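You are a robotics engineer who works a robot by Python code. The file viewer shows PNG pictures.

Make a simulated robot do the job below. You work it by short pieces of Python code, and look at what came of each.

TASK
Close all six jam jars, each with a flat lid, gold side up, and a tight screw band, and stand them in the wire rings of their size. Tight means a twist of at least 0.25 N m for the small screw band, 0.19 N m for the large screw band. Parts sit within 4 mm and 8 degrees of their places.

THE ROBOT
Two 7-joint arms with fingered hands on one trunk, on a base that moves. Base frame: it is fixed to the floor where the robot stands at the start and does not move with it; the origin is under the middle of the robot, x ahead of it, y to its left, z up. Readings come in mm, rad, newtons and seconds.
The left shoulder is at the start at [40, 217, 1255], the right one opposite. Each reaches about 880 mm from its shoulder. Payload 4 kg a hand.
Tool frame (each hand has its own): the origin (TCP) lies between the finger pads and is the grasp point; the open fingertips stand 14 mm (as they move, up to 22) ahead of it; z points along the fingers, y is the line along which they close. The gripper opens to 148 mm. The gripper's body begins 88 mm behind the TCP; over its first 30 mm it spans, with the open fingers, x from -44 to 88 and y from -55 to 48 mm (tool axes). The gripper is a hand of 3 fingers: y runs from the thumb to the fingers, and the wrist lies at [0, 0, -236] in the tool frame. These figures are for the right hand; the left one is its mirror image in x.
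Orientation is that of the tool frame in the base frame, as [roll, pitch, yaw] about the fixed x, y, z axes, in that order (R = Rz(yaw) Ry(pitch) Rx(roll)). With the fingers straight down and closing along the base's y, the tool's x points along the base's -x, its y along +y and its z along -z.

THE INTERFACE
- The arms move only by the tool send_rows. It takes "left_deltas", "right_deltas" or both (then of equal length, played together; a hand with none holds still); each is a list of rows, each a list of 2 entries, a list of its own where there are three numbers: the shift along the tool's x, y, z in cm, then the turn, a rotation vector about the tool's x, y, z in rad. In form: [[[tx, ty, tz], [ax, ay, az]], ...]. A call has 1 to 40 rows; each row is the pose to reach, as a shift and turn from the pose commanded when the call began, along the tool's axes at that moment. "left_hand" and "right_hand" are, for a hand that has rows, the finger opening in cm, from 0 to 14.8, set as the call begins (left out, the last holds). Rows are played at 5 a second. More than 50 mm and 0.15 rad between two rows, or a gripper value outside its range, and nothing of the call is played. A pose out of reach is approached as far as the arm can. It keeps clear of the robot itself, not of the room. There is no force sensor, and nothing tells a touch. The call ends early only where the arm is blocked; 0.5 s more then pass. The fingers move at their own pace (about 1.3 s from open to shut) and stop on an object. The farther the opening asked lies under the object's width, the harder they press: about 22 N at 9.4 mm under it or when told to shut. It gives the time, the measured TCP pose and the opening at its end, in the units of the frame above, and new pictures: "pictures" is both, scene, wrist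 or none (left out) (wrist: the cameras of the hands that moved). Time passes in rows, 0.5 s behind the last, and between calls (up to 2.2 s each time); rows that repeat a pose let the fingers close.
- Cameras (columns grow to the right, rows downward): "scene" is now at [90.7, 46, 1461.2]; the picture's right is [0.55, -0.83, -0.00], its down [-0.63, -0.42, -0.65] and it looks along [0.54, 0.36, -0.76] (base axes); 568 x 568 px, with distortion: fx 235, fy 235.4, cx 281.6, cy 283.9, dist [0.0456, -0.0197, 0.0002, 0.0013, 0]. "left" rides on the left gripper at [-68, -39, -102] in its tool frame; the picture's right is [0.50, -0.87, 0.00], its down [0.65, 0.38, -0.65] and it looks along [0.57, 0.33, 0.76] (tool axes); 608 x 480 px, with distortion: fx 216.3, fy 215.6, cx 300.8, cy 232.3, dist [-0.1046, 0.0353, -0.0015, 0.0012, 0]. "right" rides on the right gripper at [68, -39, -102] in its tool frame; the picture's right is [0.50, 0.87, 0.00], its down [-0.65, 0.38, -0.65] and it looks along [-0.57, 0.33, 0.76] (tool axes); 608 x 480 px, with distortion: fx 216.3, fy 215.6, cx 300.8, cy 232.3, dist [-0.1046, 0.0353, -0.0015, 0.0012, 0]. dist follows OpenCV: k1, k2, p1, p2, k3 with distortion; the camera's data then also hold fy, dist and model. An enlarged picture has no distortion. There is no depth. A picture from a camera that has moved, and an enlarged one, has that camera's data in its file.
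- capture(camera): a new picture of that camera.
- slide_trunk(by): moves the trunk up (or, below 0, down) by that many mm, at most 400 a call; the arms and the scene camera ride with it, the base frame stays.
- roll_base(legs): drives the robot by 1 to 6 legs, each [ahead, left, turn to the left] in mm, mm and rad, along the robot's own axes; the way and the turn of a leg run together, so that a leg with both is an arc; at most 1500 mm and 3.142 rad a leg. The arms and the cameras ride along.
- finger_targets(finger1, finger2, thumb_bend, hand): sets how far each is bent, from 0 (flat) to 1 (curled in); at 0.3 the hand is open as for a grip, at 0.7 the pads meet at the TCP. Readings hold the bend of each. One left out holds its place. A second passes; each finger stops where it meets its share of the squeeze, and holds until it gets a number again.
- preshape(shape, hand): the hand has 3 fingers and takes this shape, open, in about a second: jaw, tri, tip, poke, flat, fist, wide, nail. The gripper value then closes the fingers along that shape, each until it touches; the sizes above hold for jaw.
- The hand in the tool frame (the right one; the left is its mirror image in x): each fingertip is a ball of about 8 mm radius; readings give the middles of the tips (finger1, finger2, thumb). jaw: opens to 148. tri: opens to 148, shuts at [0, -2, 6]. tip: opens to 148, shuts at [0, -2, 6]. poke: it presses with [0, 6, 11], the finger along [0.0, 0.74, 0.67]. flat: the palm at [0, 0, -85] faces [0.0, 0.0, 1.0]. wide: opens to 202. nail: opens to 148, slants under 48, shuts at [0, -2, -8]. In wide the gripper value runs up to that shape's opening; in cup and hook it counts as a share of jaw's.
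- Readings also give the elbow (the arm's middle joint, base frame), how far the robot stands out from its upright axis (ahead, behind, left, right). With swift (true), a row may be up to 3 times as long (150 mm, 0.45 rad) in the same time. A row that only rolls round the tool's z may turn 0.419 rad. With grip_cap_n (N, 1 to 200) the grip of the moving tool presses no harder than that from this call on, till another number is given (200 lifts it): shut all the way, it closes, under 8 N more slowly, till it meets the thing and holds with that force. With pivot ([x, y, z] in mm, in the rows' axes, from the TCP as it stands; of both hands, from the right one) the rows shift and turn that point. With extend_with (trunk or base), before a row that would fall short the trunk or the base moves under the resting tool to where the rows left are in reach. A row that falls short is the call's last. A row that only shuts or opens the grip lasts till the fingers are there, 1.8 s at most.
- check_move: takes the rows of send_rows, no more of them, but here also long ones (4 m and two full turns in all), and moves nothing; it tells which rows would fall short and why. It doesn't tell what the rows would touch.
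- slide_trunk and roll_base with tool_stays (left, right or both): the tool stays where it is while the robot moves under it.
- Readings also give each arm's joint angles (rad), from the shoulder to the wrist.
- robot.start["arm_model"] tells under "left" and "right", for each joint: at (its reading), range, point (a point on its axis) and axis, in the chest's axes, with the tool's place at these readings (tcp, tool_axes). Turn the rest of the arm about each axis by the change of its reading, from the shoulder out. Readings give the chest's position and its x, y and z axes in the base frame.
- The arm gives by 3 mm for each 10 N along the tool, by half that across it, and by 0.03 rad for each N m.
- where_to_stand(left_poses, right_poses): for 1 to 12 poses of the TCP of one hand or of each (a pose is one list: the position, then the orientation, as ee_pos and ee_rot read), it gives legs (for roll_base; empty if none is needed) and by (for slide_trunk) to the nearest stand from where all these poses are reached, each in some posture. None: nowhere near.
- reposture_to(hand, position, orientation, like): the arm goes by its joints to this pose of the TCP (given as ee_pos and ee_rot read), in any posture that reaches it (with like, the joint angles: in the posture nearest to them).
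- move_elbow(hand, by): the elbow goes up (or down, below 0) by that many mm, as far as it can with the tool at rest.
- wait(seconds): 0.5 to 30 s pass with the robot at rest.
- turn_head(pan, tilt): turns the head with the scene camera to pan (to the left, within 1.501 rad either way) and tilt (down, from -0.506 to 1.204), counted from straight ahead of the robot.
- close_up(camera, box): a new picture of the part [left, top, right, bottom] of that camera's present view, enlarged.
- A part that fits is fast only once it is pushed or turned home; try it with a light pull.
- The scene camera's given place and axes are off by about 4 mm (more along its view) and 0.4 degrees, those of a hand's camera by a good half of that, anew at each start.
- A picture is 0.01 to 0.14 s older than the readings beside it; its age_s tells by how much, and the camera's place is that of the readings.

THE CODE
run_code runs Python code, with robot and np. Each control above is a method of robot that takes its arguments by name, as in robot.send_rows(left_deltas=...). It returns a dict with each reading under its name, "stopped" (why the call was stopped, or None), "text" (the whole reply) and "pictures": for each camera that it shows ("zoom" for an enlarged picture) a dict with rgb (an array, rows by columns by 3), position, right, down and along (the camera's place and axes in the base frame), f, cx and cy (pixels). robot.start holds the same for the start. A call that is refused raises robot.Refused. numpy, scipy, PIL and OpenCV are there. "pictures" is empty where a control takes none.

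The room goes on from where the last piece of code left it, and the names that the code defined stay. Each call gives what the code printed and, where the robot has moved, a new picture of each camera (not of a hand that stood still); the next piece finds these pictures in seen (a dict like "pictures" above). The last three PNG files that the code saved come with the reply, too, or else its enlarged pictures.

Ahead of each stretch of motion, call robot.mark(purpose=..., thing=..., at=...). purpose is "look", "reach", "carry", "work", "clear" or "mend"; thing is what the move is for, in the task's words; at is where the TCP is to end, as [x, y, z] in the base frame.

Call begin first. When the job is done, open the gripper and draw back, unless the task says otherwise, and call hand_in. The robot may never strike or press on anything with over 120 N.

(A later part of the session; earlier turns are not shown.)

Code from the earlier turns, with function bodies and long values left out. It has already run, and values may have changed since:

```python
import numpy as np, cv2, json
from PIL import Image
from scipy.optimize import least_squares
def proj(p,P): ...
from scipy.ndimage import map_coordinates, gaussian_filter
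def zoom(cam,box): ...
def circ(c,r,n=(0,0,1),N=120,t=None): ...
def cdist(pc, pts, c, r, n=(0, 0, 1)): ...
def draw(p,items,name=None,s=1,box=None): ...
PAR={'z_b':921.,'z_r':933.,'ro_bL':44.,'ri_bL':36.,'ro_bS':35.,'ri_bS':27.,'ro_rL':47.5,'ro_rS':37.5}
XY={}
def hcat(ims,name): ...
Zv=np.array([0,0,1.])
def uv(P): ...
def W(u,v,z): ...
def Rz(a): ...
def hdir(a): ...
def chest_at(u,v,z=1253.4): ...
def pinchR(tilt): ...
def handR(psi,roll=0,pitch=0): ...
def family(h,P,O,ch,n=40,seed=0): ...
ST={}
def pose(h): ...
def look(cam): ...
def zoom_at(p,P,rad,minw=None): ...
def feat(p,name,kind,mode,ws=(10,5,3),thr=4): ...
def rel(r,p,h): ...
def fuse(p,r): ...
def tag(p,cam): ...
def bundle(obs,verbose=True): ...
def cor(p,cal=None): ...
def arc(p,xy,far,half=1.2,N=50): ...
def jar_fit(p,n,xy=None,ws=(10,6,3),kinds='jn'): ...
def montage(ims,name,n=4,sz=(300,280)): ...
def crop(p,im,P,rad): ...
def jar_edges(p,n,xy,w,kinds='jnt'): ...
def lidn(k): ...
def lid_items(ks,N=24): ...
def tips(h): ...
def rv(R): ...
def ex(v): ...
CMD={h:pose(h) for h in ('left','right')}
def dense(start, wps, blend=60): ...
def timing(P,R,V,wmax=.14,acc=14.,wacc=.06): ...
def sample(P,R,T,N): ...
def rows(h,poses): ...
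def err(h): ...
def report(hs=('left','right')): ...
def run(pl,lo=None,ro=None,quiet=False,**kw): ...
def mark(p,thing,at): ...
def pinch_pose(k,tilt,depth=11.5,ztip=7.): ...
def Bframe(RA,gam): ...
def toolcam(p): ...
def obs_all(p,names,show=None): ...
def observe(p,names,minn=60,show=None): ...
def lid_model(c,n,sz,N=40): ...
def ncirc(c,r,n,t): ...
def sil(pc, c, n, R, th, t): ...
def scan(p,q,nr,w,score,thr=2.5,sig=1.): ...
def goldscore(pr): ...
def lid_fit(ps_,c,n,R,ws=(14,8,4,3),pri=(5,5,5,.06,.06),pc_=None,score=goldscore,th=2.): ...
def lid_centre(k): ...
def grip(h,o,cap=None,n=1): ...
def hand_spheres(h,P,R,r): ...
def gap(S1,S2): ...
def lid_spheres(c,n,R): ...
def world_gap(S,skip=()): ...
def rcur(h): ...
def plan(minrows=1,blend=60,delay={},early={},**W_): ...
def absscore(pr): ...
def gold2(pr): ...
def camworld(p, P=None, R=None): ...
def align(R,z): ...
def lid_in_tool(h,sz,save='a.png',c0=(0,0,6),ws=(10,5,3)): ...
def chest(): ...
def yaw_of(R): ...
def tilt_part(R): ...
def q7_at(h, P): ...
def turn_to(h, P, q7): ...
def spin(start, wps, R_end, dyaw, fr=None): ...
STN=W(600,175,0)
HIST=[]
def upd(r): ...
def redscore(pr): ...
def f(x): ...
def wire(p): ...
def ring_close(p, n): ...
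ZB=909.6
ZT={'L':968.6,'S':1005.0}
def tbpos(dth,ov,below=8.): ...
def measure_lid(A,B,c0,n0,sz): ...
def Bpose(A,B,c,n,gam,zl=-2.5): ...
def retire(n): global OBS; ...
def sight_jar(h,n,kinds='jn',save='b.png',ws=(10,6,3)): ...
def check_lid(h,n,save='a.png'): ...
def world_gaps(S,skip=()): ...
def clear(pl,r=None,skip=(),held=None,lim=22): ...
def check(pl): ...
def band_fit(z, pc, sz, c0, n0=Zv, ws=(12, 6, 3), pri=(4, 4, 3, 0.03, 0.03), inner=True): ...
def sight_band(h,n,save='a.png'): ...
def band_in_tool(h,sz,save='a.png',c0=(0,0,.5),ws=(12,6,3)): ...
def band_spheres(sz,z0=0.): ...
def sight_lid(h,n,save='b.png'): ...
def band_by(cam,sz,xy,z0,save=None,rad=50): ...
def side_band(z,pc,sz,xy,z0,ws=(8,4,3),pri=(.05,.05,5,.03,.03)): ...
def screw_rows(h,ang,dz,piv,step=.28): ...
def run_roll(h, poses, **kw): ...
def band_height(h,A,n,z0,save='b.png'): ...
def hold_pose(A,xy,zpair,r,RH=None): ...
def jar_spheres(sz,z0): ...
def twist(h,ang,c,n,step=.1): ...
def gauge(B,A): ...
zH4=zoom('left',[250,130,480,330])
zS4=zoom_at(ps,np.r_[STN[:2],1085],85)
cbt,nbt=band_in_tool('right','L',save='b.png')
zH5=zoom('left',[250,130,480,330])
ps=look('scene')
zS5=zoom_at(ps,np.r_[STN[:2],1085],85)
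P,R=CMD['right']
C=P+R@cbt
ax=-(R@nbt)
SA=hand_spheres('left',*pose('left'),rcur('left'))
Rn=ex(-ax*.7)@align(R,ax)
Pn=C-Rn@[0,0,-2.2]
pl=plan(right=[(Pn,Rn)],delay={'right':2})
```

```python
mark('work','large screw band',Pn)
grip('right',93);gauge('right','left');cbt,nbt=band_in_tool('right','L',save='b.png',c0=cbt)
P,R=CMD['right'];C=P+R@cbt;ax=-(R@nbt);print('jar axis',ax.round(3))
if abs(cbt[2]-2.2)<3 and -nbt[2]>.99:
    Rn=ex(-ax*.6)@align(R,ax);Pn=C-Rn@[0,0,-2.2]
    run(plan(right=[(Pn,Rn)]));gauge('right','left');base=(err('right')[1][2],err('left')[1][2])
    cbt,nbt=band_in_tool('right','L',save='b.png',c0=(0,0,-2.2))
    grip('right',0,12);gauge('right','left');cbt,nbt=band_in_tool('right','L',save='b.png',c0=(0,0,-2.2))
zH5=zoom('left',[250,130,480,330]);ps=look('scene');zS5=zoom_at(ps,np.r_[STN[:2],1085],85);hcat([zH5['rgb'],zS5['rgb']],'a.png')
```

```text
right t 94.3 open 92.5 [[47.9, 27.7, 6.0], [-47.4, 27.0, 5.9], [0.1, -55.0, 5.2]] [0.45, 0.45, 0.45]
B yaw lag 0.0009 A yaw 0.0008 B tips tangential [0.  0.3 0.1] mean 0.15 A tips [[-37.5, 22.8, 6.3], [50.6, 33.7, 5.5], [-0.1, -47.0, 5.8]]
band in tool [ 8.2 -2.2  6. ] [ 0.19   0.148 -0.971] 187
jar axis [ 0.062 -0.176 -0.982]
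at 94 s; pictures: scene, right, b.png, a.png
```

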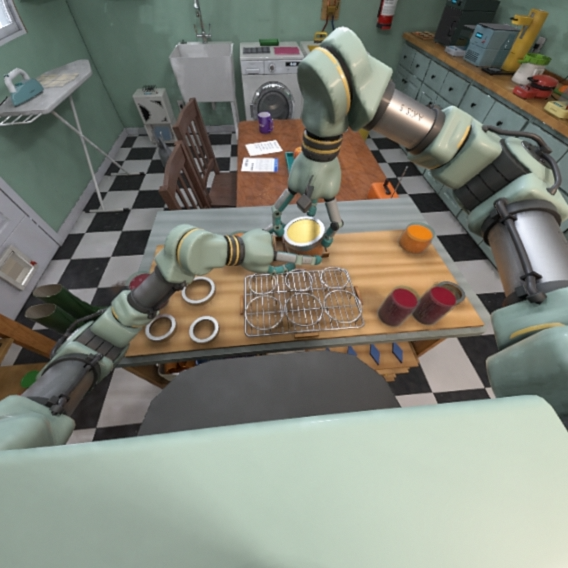

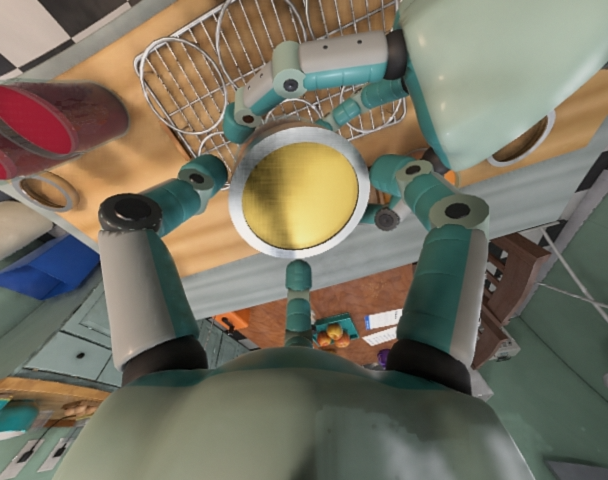

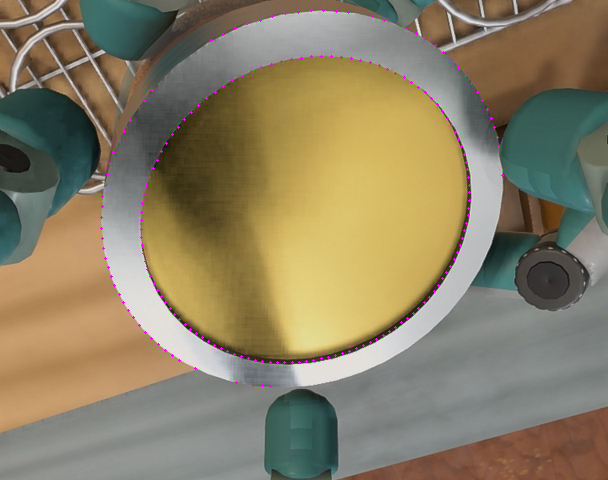

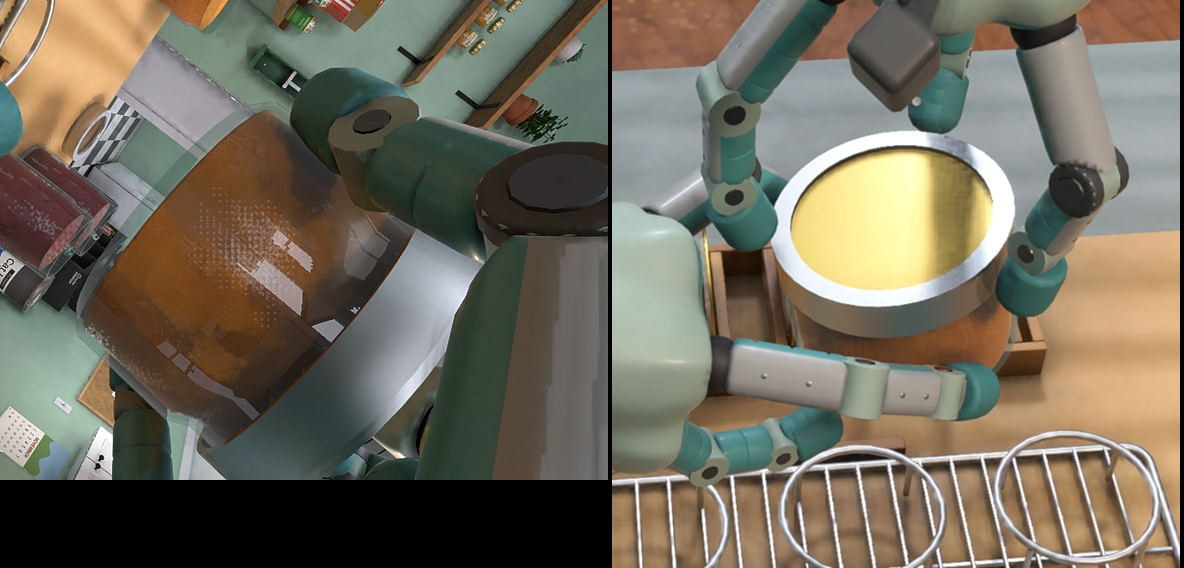

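```python
c2,n2=band_in_tool('right','L',save=None,c0=cbt,ws=(25,12,6,3))
P,R=CMD['right'];C=P+R@cbt;ax=-(R@nbt)
SA=hand_spheres('left',*pose('left'),rcur('left'))
Rb=align(R,ax);Sb=band_spheres('L');Sb[:,:3]=C+Sb[:,:3]@Rb.T
for back in (0,.2,.3,.4,.5,.6,.8):
    Rn=ex(-ax*back)@Rb;Pn=C-Rn@[0,0,-2.2];pl=plan(right=[(Pn,Rn)],minrows=8)
    print(back,'to left hand',round(min(gap(SA,hand_spheres('right',*q,57)) for q in pl['right']),1),'to band',round(min(gap(Sb,hand_spheres('right',*q,57)) for q in pl['right']),1))
```

```text
band in tool [ 8.2 -2.2  6. ] [ 0.19   0.148 -0.971] 184
0 to left hand -0.7 to band 3.0
0.2 to left hand -1.8 to band 2.8
0.3 to left hand -0.4 to band 2.4
0.4 to left hand 2.2 to band 2.5
0.5 to left hand 0.1 to band 2.8
0.6 to left hand -2.8 to band 2.3
0.8 to left hand -7.2 to band 2.1
at 94 s; pictures: 352_zoom.png
```

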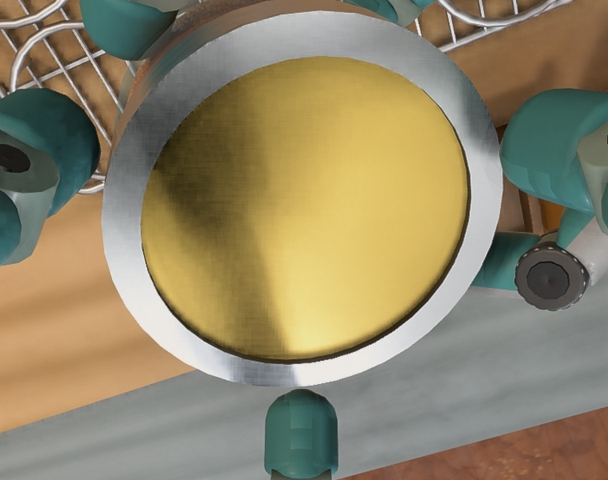

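```python
Rn=ex(-ax*.4)@Rb;Pn=C-Rn@[0,0,-1.6];pl=plan(right=[(Pn,Rn)],minrows=4)
print(check(pl),min(gap(SA,hand_spheres('right',*q,55)) for q in pl['right']))
mark('mend','low jam jar',Pn);run(pl)
cbt,nbt=band_in_tool('right','L',save='b.png',c0=(0,0,-1.6))
if np.linalg.norm(cbt-[0,0,-1.6])<3.5 and -nbt[2]>.995:
    grip('right',0,12);gauge('right','left');cbt,nbt=band_in_tool('right','L',save='b.png',c0=(0,0,-1.6))
zH5=zoom('left',[250,130,480,330]);ps=look('scene');zS5=zoom_at(ps,np.r_[STN[:2],1085],85);hcat([zH5['rgb'],zS5['rgb']],'a.png')
```

```text
True 3.2893424959965074
right t 95.8 uvz [ 593.6  181.  1114.6] err [-0.7  1.   0.7] [ 0.003  0.006 -0.002] open 92.6 q [ 1.71  0.35 -1.46  1.74 -2.36  2.4   2.56] elb [ 512.  -42. 1309.]
band in tool [ 0.2 -0.1 -1.7] [-0.014 -0.007 -1.   ] 159
right t 97.0 open 79.8 [[41.8, 24.2, 5.6], [-41.0, 24.5, 5.6], [0.6, -48.2, 5.2]] [0.48, 0.49, 0.48]
B yaw lag 0.0005 A yaw -0.0012 B tips tangential [ 0.1 -0.7  0.6] mean -0.02 A tips [[-37.5, 22.8, 6.3], [50.6, 33.7, 5.5], [-0.1, -47.0, 5.8]]
band in tool [ 0.2 -0.2 -1.9] [-0.004 -0.003 -1.   ] 146
at 97 s; pictures: scene, right, b.png, a.png
```

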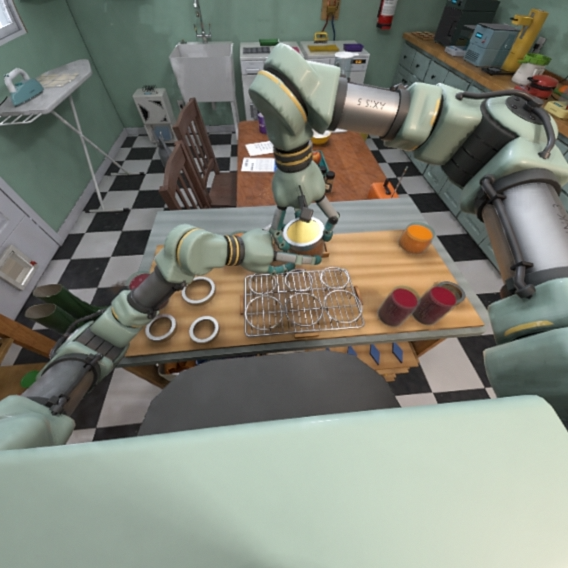

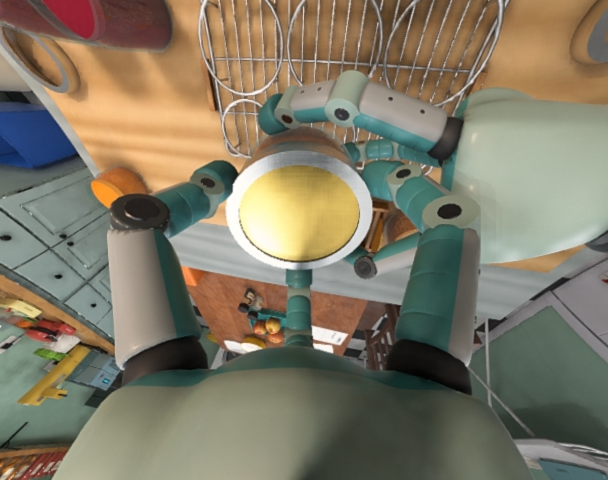

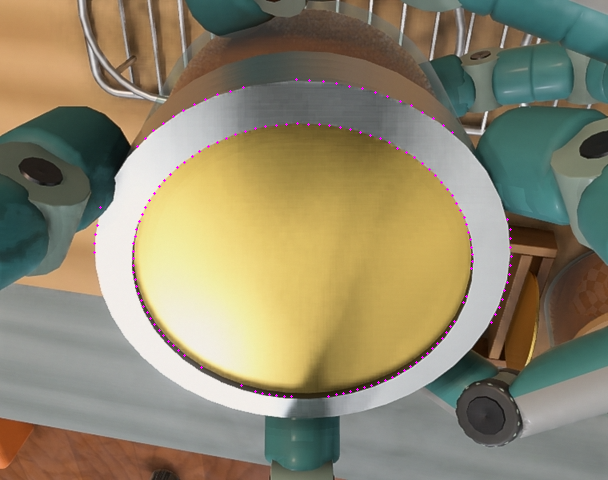

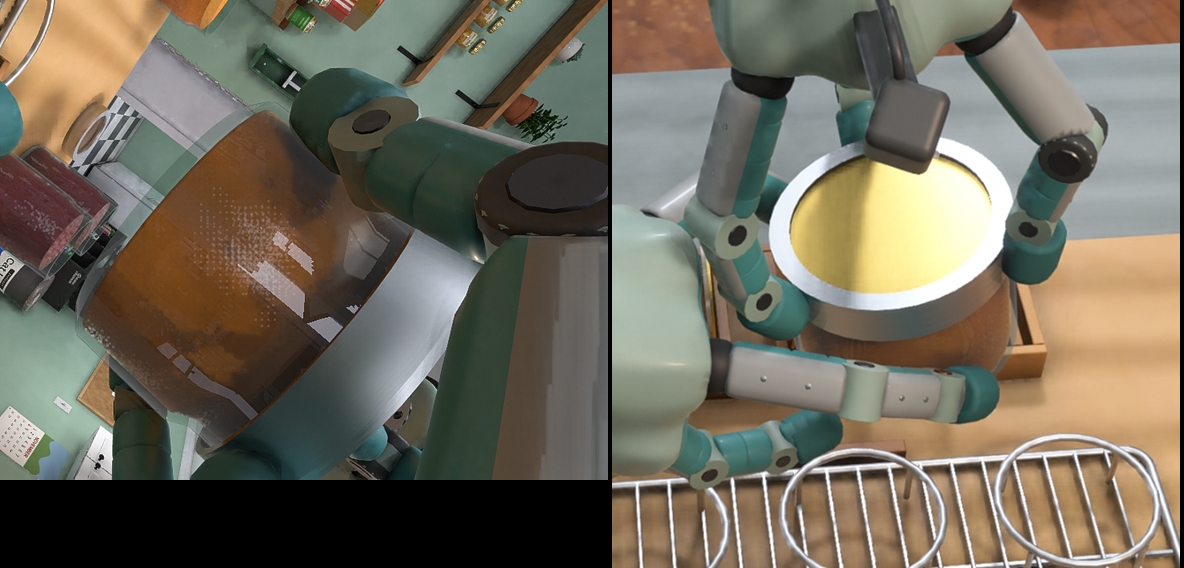

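```python
def gauge2(B,A):
    ax=CMD[B][1][:,2];print('torque about jar axis by wrist give: B %.2f  A %.2f N m'%(-err(B)[1]@ax/.03,err(A)[1]@ax/.03),'A tips',ST[A+'_fingertips'],'B',ST[B+'_fingertips'])
gauge2('right','left');mark('work','large screw band',CMD['right'][0])
pl=twist('right',.42,cbt,nbt,.07);print(check(pl));run(pl);gauge2('right','left')
cbt,nbt=band_in_tool('right','L',save='b.png',c0=cbt)
zH6=zoom('left',[250,130,480,330]);ps=look('scene');zS6=zoom_at(ps,np.r_[STN[:2],1085],85);hcat([zH6['rgb'],zS6['rgb']],'a.png')
```

```text
torque about jar axis by wrist give: B 0.06  A 0.05 N m A tips [[-37.5, 22.8, 6.3], [50.6, 33.7, 5.5], [-0.1, -47.0, 5.8]] B [[41.8, 24.2, 5.6], [-41.0, 24.5, 5.6], [0.6, -48.2, 5.2]]
True
right t 98.9 uvz [ 594.7  181.3 1114.7] err [0.3 1.5 0.8] [0.006 0.002 0.016] open 79.8 q [ 1.67  0.34 -1.41  1.74 -2.45  2.48  2.91] elb [ 520.  -43. 1296.]
torque about jar axis by wrist give: B 0.53  A 0.40 N m A tips [[-37.5, 22.8, 6.3], [47.4, 34.0, 6.1], [-0.1, -47.0, 5.8]] B [[43.2, 22.9, 5.9], [-40.3, 24.4, 6.0], [0.6, -48.2, 5.2]]
band in tool [ 1.4 -0.5 -1.5] [ 0.002  0.005 -1.   ] 145
at 99 s; pictures: scene, right, b.png, a.png
```

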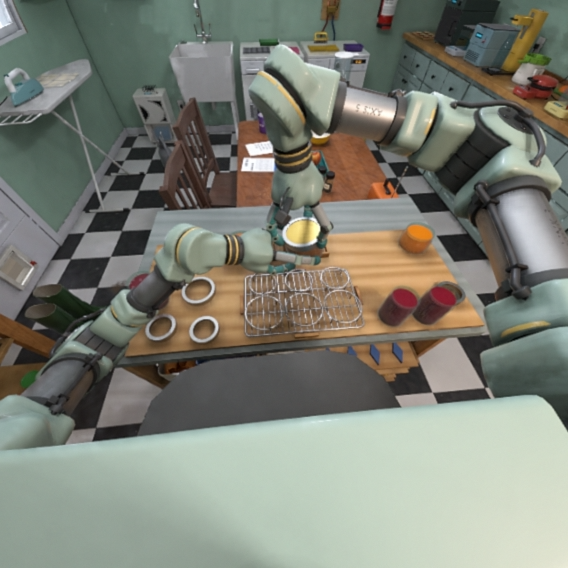

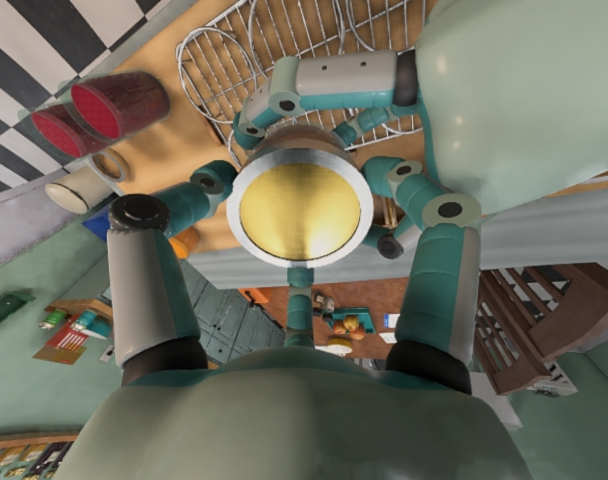

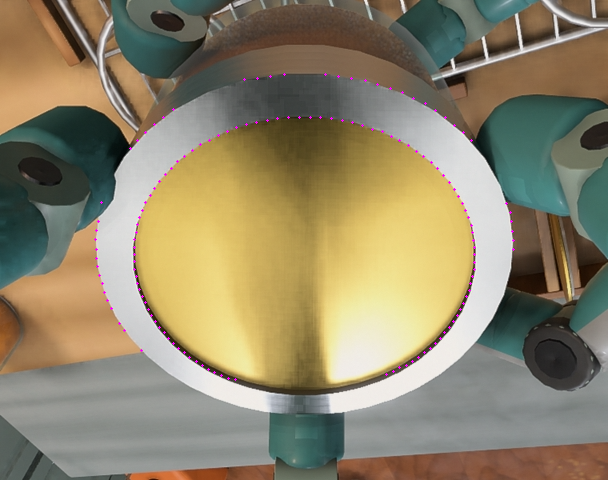

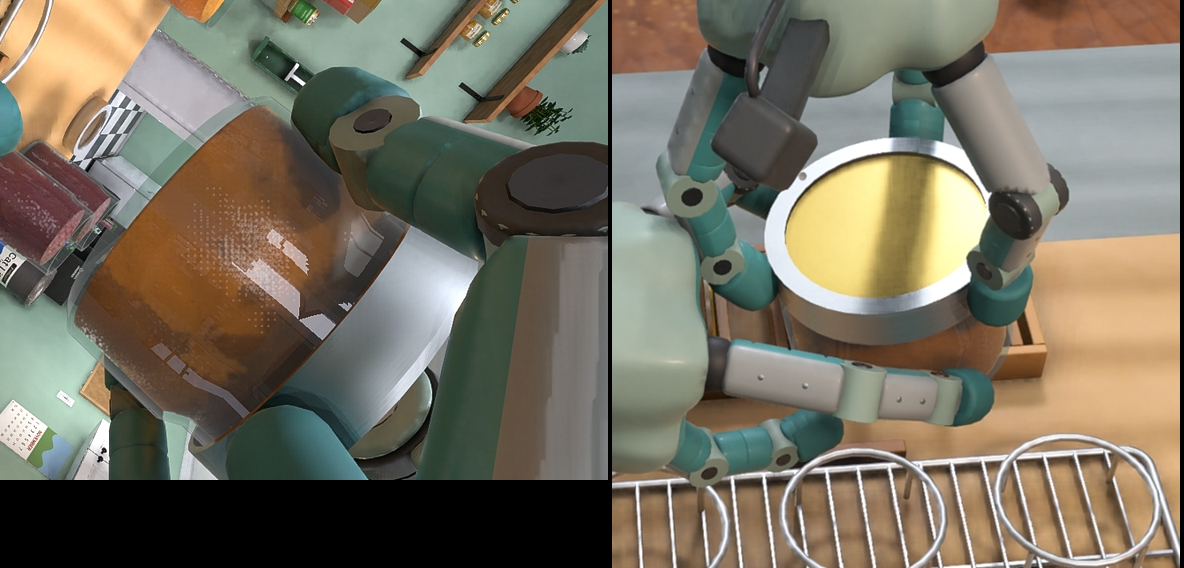

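```python
SA=hand_spheres('left',*pose('left'),rcur('left'));SB=hand_spheres('right',*pose('right'),rcur('right'))
D=np.linalg.norm(SA[:,None,:3]-SB[None,:,:3],axis=2)-SA[:,None,3]-SB[None,:,3];i,j=np.unravel_index(D.argmin(),D.shape);print(D.min(),i,j)
pr=look('right');pl_=look('left');m=(SA[i,:3]+SB[j,:3])/2
hcat([zoom('right',[330,130,560,312])['rgb'],zoom('left',[300,220,600,460])['rgb']],'a.png')
Image.fromarray(zoom('scene',[250,195,345,290])['rgb']).save('b.png')
```

```text
3.263706546627361 45 9
at 99 s; pictures: a.png, b.png
```

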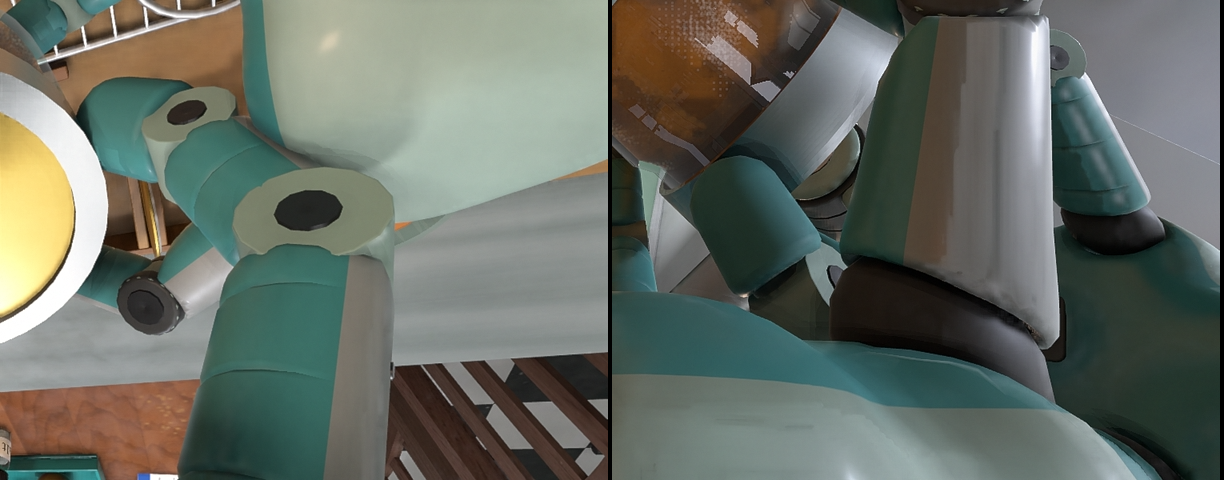

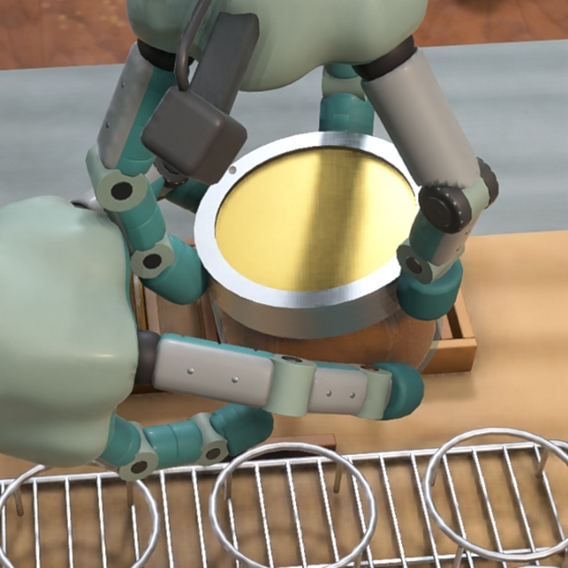

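```python
PA_,RA_=pose('left');print(np.c_[(SB[:15,:3]-PA_)@RA_,SB[:15,3]].round(1))
print(err('left'),err('right'))
for h in HIST[-4:]:print(h['time'],h['left_ee_pos'],h['left_ee_rot'],h['right_ee_pos'],h['right_bend'])
```

```text
[[  93.9  -64.  -100.6   13. ]
 [  83.3  -58.3 -100.1   12.8]
 [  72.7  -52.7  -99.7   12.5]
 [  62.1  -47.1  -99.2   12.2]
 [  51.5  -41.5  -98.7   12. ]
 [  51.5  -41.5  -98.7   12. ]
 [  46.5  -37.9  -93.4   11.5]
 [  41.6  -34.4  -88.1   11. ]
 [  36.6  -30.9  -82.8   10.5]
 [  31.7  -27.3  -77.5   10. ]
 [  31.7  -27.3  -77.5   10. ]
 [  29.1  -25.   -72.2    9.6]
 [  26.5  -22.7  -66.8    9.2]
 [  24.   -20.4  -61.4    8.9]
 [  21.4  -18.1  -56.1    8.5]]
(array([ 0.41443133, -1.68954215,  0.67647208]), array([-0.00225095, -0.00363379, -0.0116647 ])) (array([-0.14501703,  1.49012213,  0.77378047]), array([0.00486577, 0.00397907, 0.01580594]))
94.3 [507.7, 362.5, 1050.9] [-2.3, -0.91, -1.891] [518.4, 352.2, 1122.9] [0.45, 0.45, 0.45]
95.8 [507.6, 362.8, 1050.9] [-2.3, -0.91, -1.891] [508.7, 355.5, 1114.6] [0.45, 0.45, 0.45]
97.0 [507.6, 362.9, 1050.9] [-2.3, -0.91, -1.893] [508.6, 355.6, 1114.4] [0.48, 0.49, 0.48]
98.9 [507.8, 362.6, 1052.1] [-2.293, -0.913, -1.909] [509.6, 356.1, 1114.7] [0.48, 0.49, 0.48]
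at 99 s; pictures: none, as the robot has not moved
```

```python
_hs=hand_spheres
def hand_spheres(h,P,R,r):
    a=np.arange(16)*np.pi/8;ring=np.vstack([np.c_[41*np.cos(a),41*np.sin(a),np.full(16,z)] for z in (-96,-112)])
    return np.vstack([_hs(h,P,R,r),np.c_[P+ring@R.T,np.full(32,11.)]])
T=CMD['left'][0]+np.array(ST['left_fingertips'])@CMD['left'][1].T;m=(T[1]+T[2])/2;e=(T[1]-T[2])/np.linalg.norm(T[1]-T[2])
P,R=CMD['right'];ax=-(R@nbt)
angs=np.linspace(-.4,.4,161);a=angs[np.argmin([(ex(e*t)@ax)[2] for t in angs])];print(a,(ex(e*a)@ax).round(3),e.round(2))
pl={'right':[(m+ex(e*a*k)@(P-m),ex(e*a*k)@R) for k in (.1,.3,.55,.8,.95,1)]}
clear(pl);print(check(pl))
mark('mend','low jam jar',pl['right'][-1][0]);run(pl);gauge2('right','left')
cbt,nbt=band_in_tool('right','L',save='b.png',c0=cbt)
print('gap',gap(hand_spheres('left',*pose('left'),rcur('left')),hand_spheres('right',*pose('right'),rcur('right'))))
zH7=zoom('left',[250,130,480,330]);hcat([zH7['rgb'],zoom('scene',[250,195,345,290])['rgb']],'a.png')
```

```text
-0.18000000000000002 [-0.048 -0.039 -0.998] [-0.8 -0.6  0. ]
N 6 hands (-2.7, 0) near {}
True
right t 100.5 uvz [ 596.6  173.4 1115.1] err [-0.2  1.   0.8] [0.003 0.001 0.014] open 79.8 q [ 1.59  0.43 -1.28  1.74 -2.38  2.42  2.88] elb [ 511.  -70. 1272.]
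torque about jar axis by wrist give: B 0.48  A 0.34 N m A tips [[-37.5, 22.8, 6.3], [49.1, 34.5, 5.9], [-0.1, -47.0, 5.8]] B [[41.9, 23.6, 5.7], [-41.0, 22.7, 6.1], [0.6, -48.2, 5.2]]
band in tool [ 0.3 -0.1 -1.3] [-0.     0.007 -1.   ] 148
gap 7.45737760579609
at 100 s; pictures: scene, right, b.png, a.png
```

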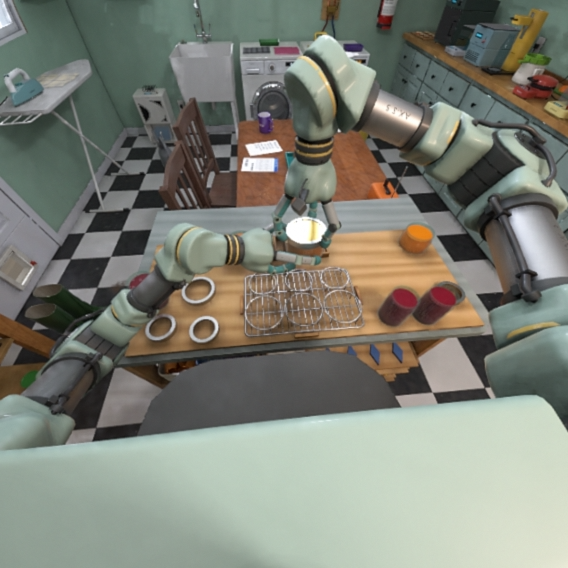

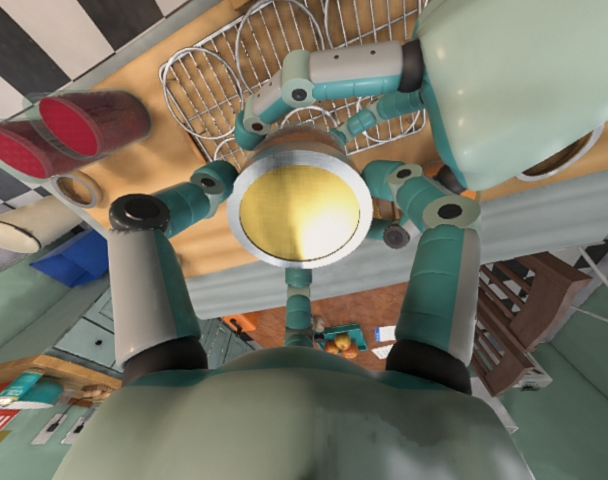

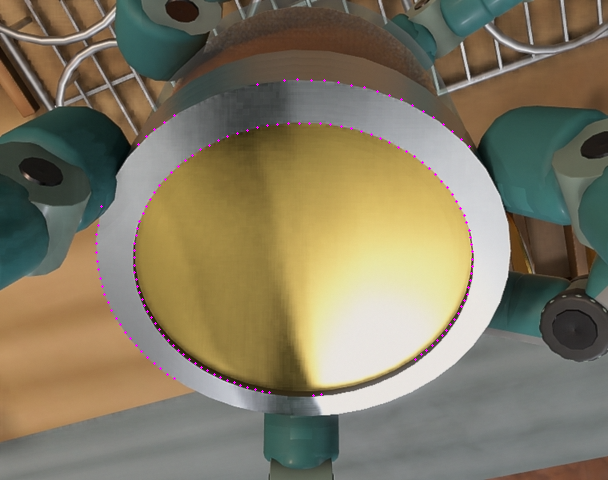

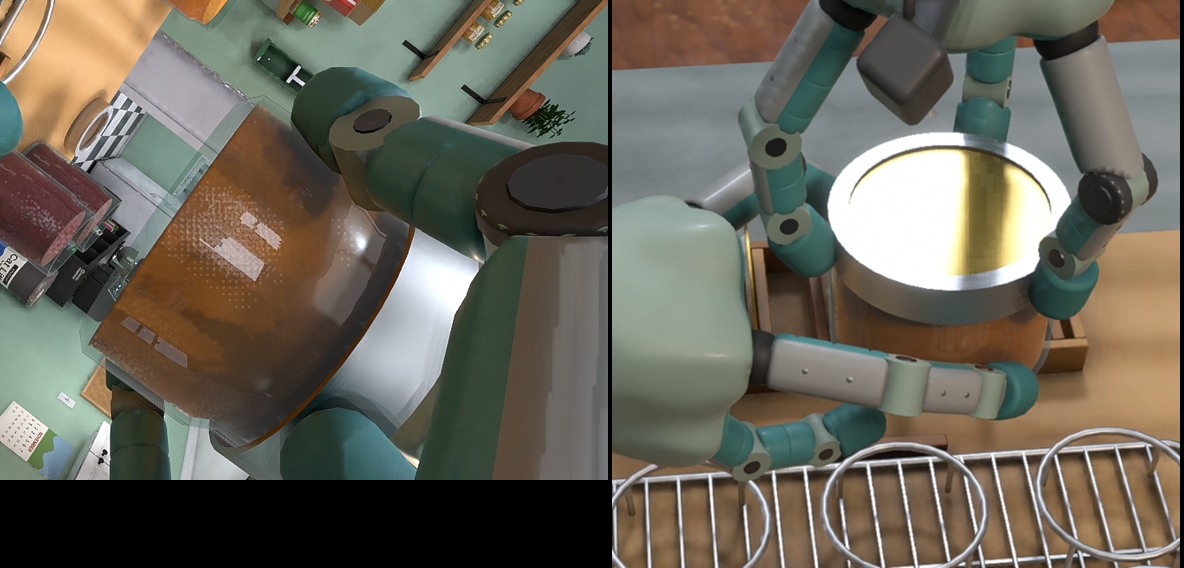

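```python
PA0,RA0=CMD['left'];mark('clear','low jam jar',PA0-RA0[:,2]*70)
grip('left',122);gauge2('right','left');cbt,nbt=band_in_tool('right','L',save=None,c0=cbt)
HJ={'L':ZT['L']-ZB+3.6,'S':ZT['S']-ZB+3.6}
def over_ring(h,ring,cbt,nbt,q7,gap_=14):
    sz=ring[1];top=np.r_[XY[ring],PAR['z_r']+1.6+gap_+HJ[sz]]
    Re,dy=turn_to(h,top,q7);Rf=Rz(dy)@Re;Rf2=Rf@align(np.eye(3),-nbt).T
    return top-Rf2@cbt,Rz(-dy)@Rf2,dy
Pr,Re,dy=over_ring('right','rL3',cbt,nbt,1.7);P,R=CMD['right']
STAGE={'left':(W(640,310,1120),pinchR(.45))}
pl=plan(right=spin(CMD['right'],[(Pr*[1,1,0]+Zv*(P[2]-15),30),(Pr,22)],Re,dy,fr=[.85,1]),left=[(PA0-RA0[:,2]*80,RA0,25),STAGE['left']],delay={'right':3},blend=40)
clear(pl,r={'left':69},held={'right':jar_spheres('L',cbt[2])});print(check(pl))
```

```text
left t 101.9 open 123.9 [[-58.8, 34.4, 5.6], [61.0, 35.0, 5.9], [0.4, -69.3, 5.8]] [0.37, 0.36, 0.36]
torque about jar axis by wrist give: B 0.08  A -0.04 N m A tips [[-58.8, 34.4, 5.6], [61.0, 35.0, 5.9], [0.4, -69.3, 5.8]] B [[41.0, 25.1, 5.8], [-41.5, 24.1, 6.8], [0.6, -48.2, 5.2]]
band in tool [-0.6 -0.2 -1.4] [ 0.003  0.009 -1.   ] 152
N 19 hands (3.7, 0) near {'r:rack': (12.4, 18)}
True
at 102 s; pictures: scene, left, 381_zoom.png
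```

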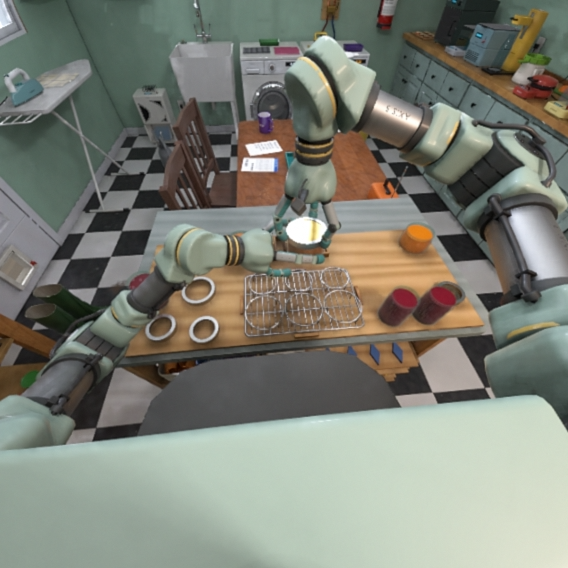

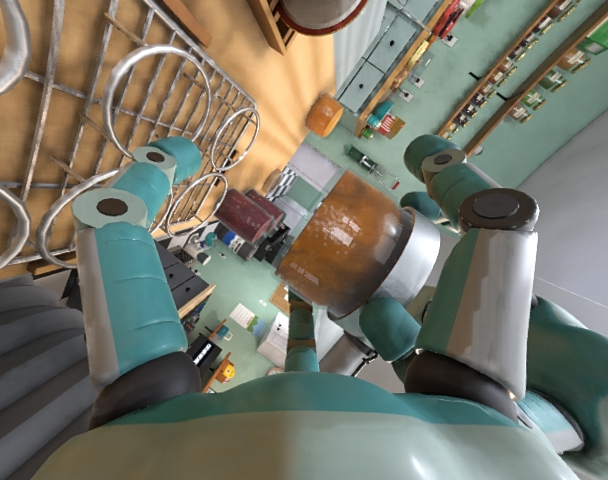

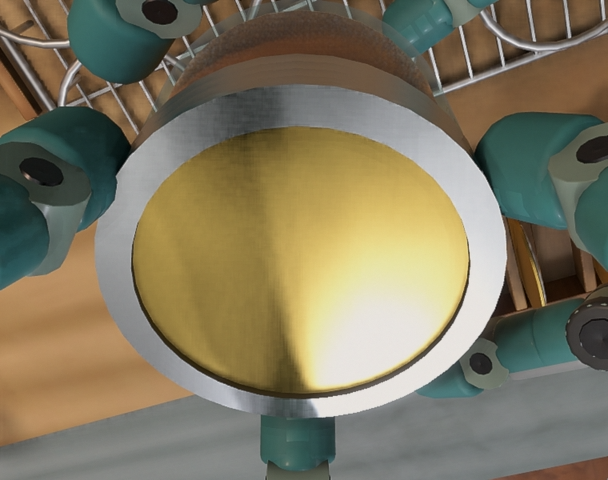

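```python
mark('carry','low jam jar',Pr);run(pl)
cbt,nbt=band_in_tool('right','L',save=None,c0=cbt)
def sight_ring(h,n,save='a.png'):
    z=zoom(h,[190,50,410,224]);pc=camworld(z);zz=dict(z);c=np.r_[XY[n],PAR['z_r']];r=PAR['ro_'+n[:2]]
    t=arc(pc,XY[n],False,1.25,70);im=gaussian_filter(z['rgb'].astype(float),(1,1,0));ch=(im[...,0]-im[...,2])/(im[...,0]+20)
    for w in (4.,2.,1.2):
        P=circ(c,r,t=t);q=proj(pc,P);tg=proj(pc,circ(c,r,t=t+.01))-q;tg/=np.linalg.norm(tg,axis=1)[:,None];nr=np.stack([tg[:,1],-tg[:,0]],1)
        T3=circ(c,r,t=t+.01)-P;s3=np.cross(T3,P-pc['position']);s3/=np.linalg.norm(s3,axis=1)[:,None];k=abs(((proj(pc,P+s3)-q)*nr).sum(1));out=[]
        for i in range(len(t)):
            s=np.arange(-w,w+.01,.1)*k[i];hw=1.55*k[i];d=max(1.,.35*k[i])
            g=lambda o:map_coordinates(ch,(q[i]+(s+o)[:,None]*nr[i]).T[::-1],order=1,cval=np.nan)
            sc=np.minimum(g(hw+d)-g(hw-d),g(-hw-d)-g(-hw+d))+.25*(g(hw+d)+g(-hw-d)-2*g(0))
            if np.isnan(sc).any():continue
            j=np.argmax(sc)
            if sc[j]>.12 and 0<j<len(s)-1:out.append(q[i]+s[j]*nr[i])
        e=np.array(out)
        if len(e)<8:print('ring not found');Image.fromarray(z['rgb']).save(save);return None
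        s_=least_squares(lambda x:np.r_[cdist(pc,e,c+np.r_[x,0],r),x*.1],np.zeros(2),loss='cauchy',f_scale=.8);c=c+np.r_[s_.x,0]
    print('ring',uv(c).round(1),'shift',uv(c[:2]-XY[n]).round(1),(abs(s_.fun[:-2])<1.2).sum())
    draw(z,[e],save,s=2);return c
cr=sight_ring('right','rL3');P,R=CMD['right'];print('jar axis at',uv(P+R@cbt).round(1),(R@nbt).round(3))
ps=look('scene');o=observe(ps,['rL1','rL2','rS1','rS2','rS3'])
zs=zoom_at(ps,np.r_[XY['rL3'],950],70)
draw(zs,[circ(np.r_[XY['rL3'],PAR['z_r']],46.7,N=40),circ(P+R@cbt-Zv*HJ['L'],42.7,N=40)],'b.png',s=2)
```

```text
right t 107.1 uvz [ 505.    81.6 1014.8] err [-0.3  2.5  0.1] [ 0.001  0.005 -0.005] open 79.5 q [ 1.45  0.81 -1.44  2.26 -2.27  2.04  1.88] elb [ 439. -189. 1230.]
left t 107.1 uvz [ 640.   309.8 1120.3] err [ 0.  -0.2  0.3] [0.002 0.006 0.007] open 123.9 q [ 1.82  0.36 -1.62  1.95 -2.38  1.86 -0.56] elb [ 506.  588. 1342.]
band in tool [ 0.1 -0.3 -1.5] [ 0.014  0.005 -1.   ] 182
ring [506.3  77.3] shift [ 0.4 -1.9] 37
jar axis at [505.3  78.7] [-0.006 -0.01   1.   ]
scene rL1 o 115 0.41 duv [0.4 0.1] dr 0.01 
scene rL2 o 116 0.37 duv [ 0.4 -0.2] dr -0.06 
scene rS1 o 110 0.45 duv [ 0.3 -0.1] dr -0.15 
scene rS2 o 106 0.44 duv [ 0.6 -0. ] dr -0.23 
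scene rS3 o 17 0.35 duv [-10.3   1.7] dr 0.54 REJ
at 107 s; pictures: scene, right, left, a.png, b.png
```

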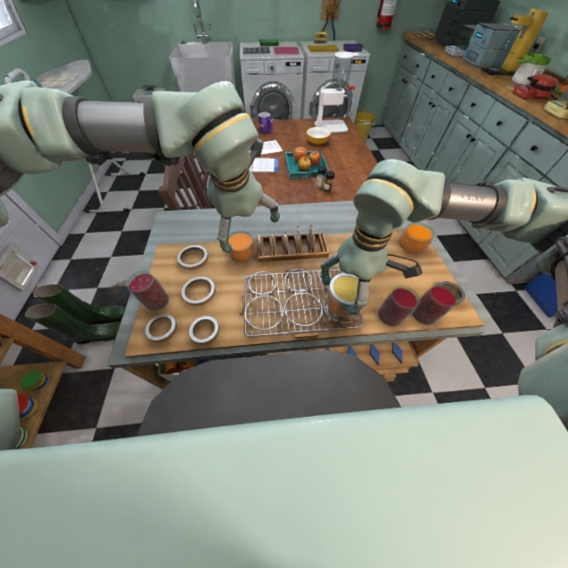

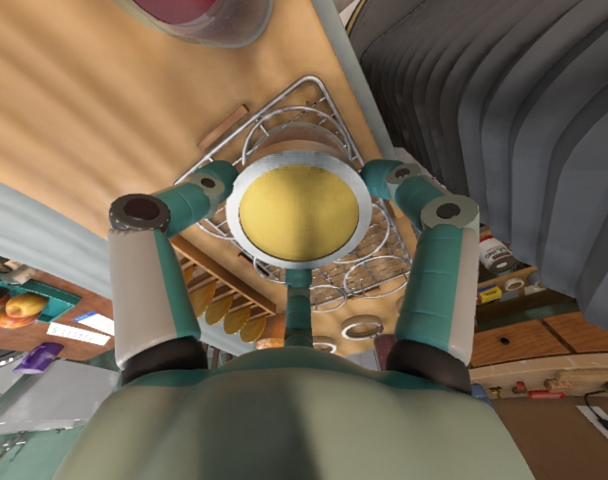

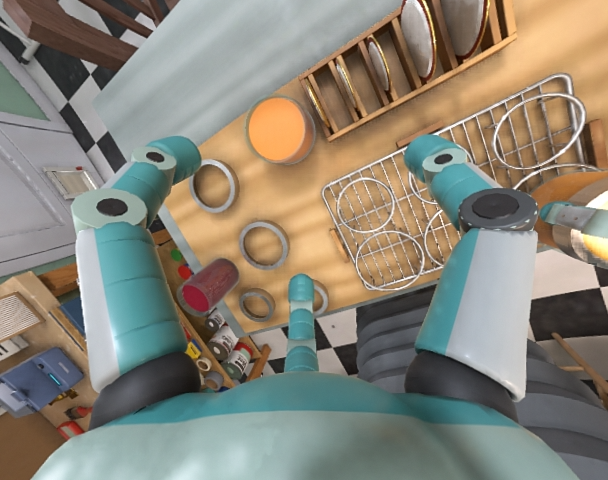

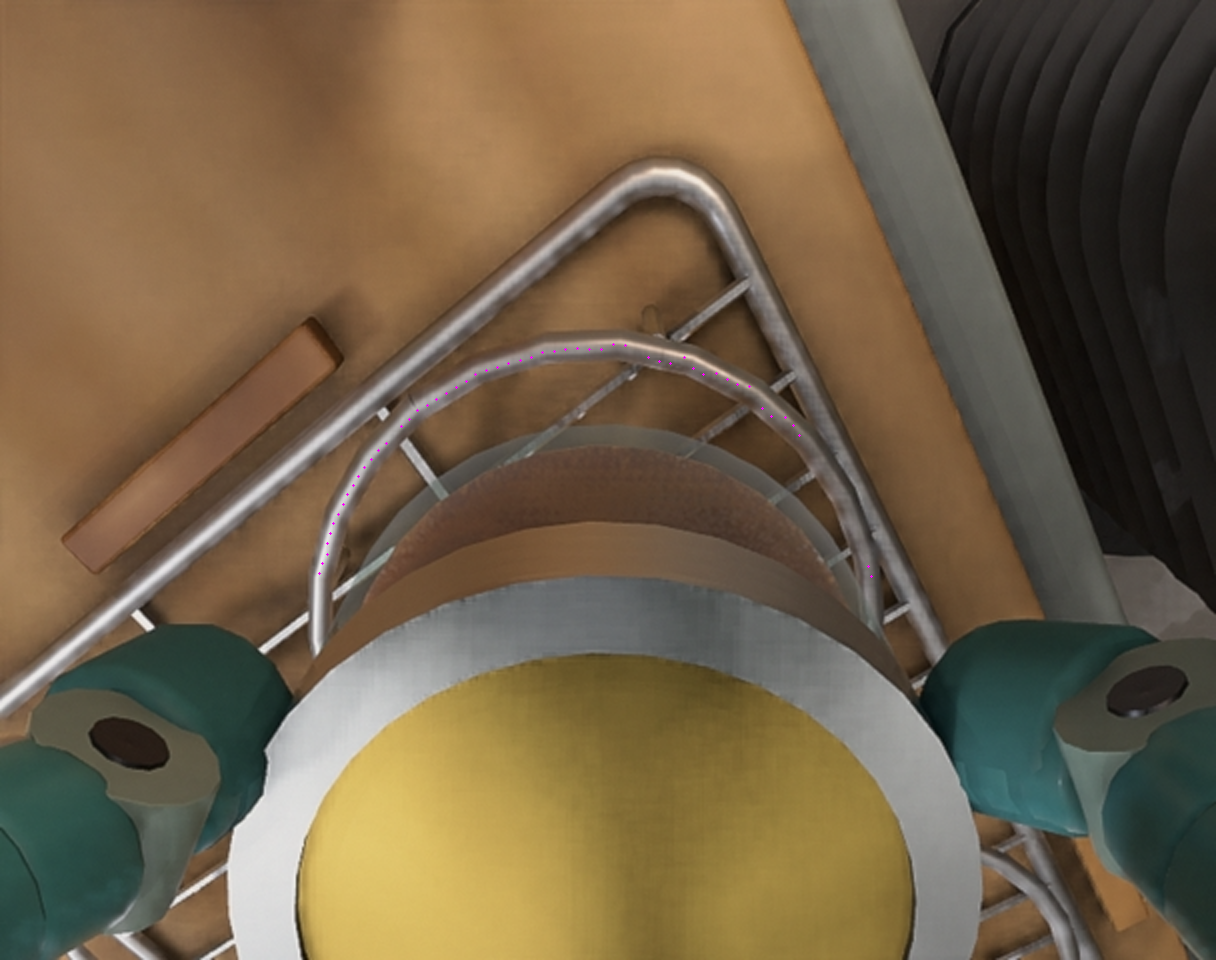

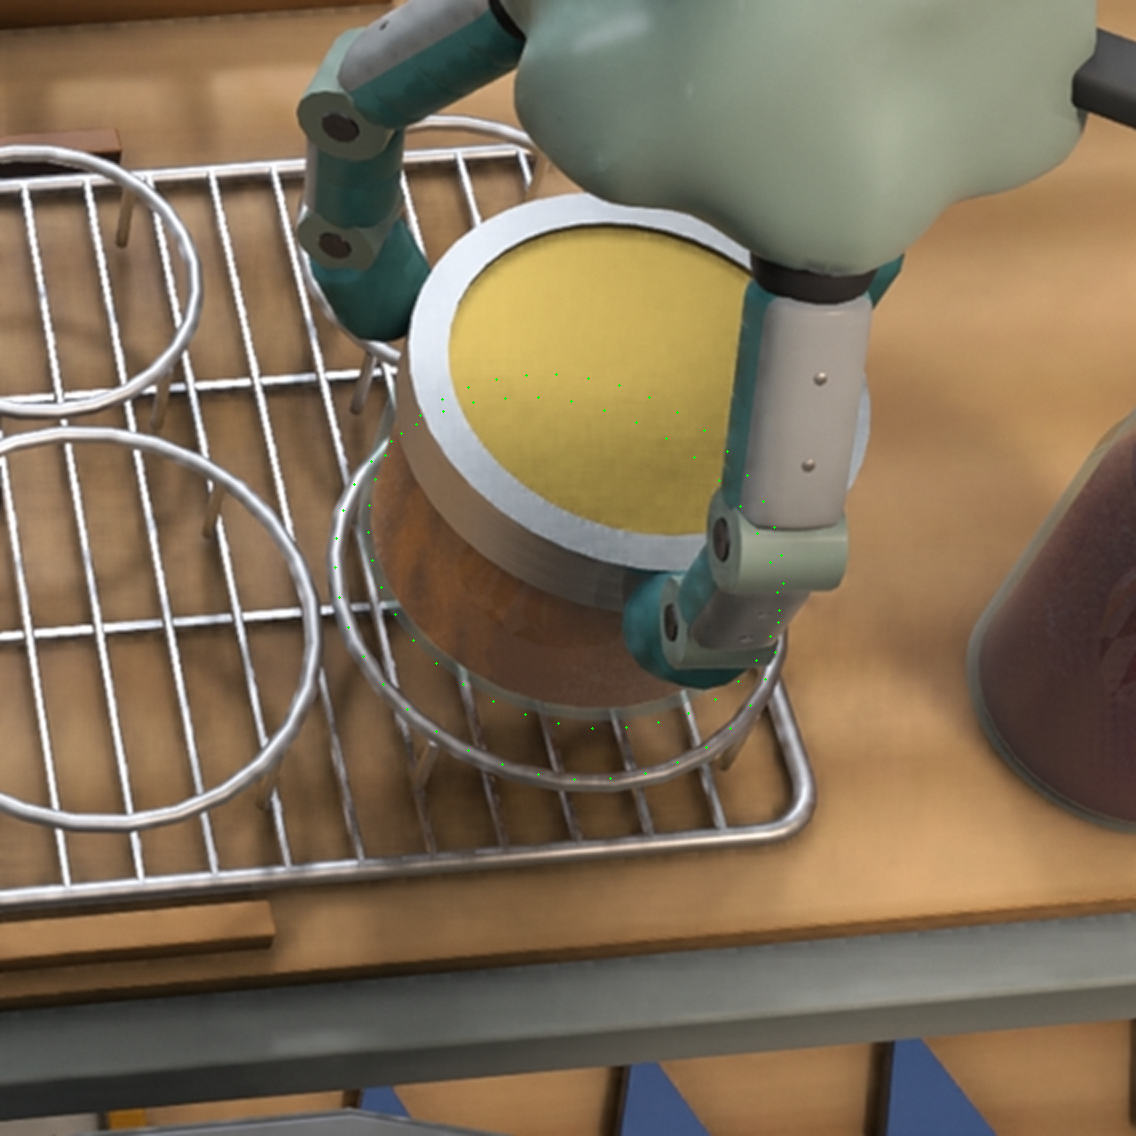

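```python
for n in ('rL1','rL2','rL3','rS1','rS2','rS3'):XY[n]=XY[n]+W(.3,0,0)[:2]
P,R=CMD['right'];P1=P+W(.7,-1.6,-8);P2=P+W(.7,-1.6,-41)
mark('carry','low jam jar',P2);run(plan(right=[(P1,R,8),(P2+Zv*8,R,8),(P2,R,4)],blend=2))
cbt,nbt=band_in_tool('right','L',save=None,c0=cbt);print('band top',pose('right')[0][2]-cbt[2])
ps=look('scene');zs=zoom_at(ps,np.r_[XY['rL3'],940],70);Image.fromarray(zs['rgb']).save('a.png')
```

```text
right t 109.2 uvz [505.7  78.8 976.2] err [-0.2  1.3  2.5] [-0.001  0.007 -0.006] open 79.5 q [ 1.37  0.82 -1.48  2.25 -2.35  1.97  1.9 ] elb [ 434. -190. 1206.]
band in tool [-0.  -0.  -1.7] [ 0.011  0.01  -1.   ] 191
band top 977.858527281208
at 109 s; pictures: scene, right, a.png
```

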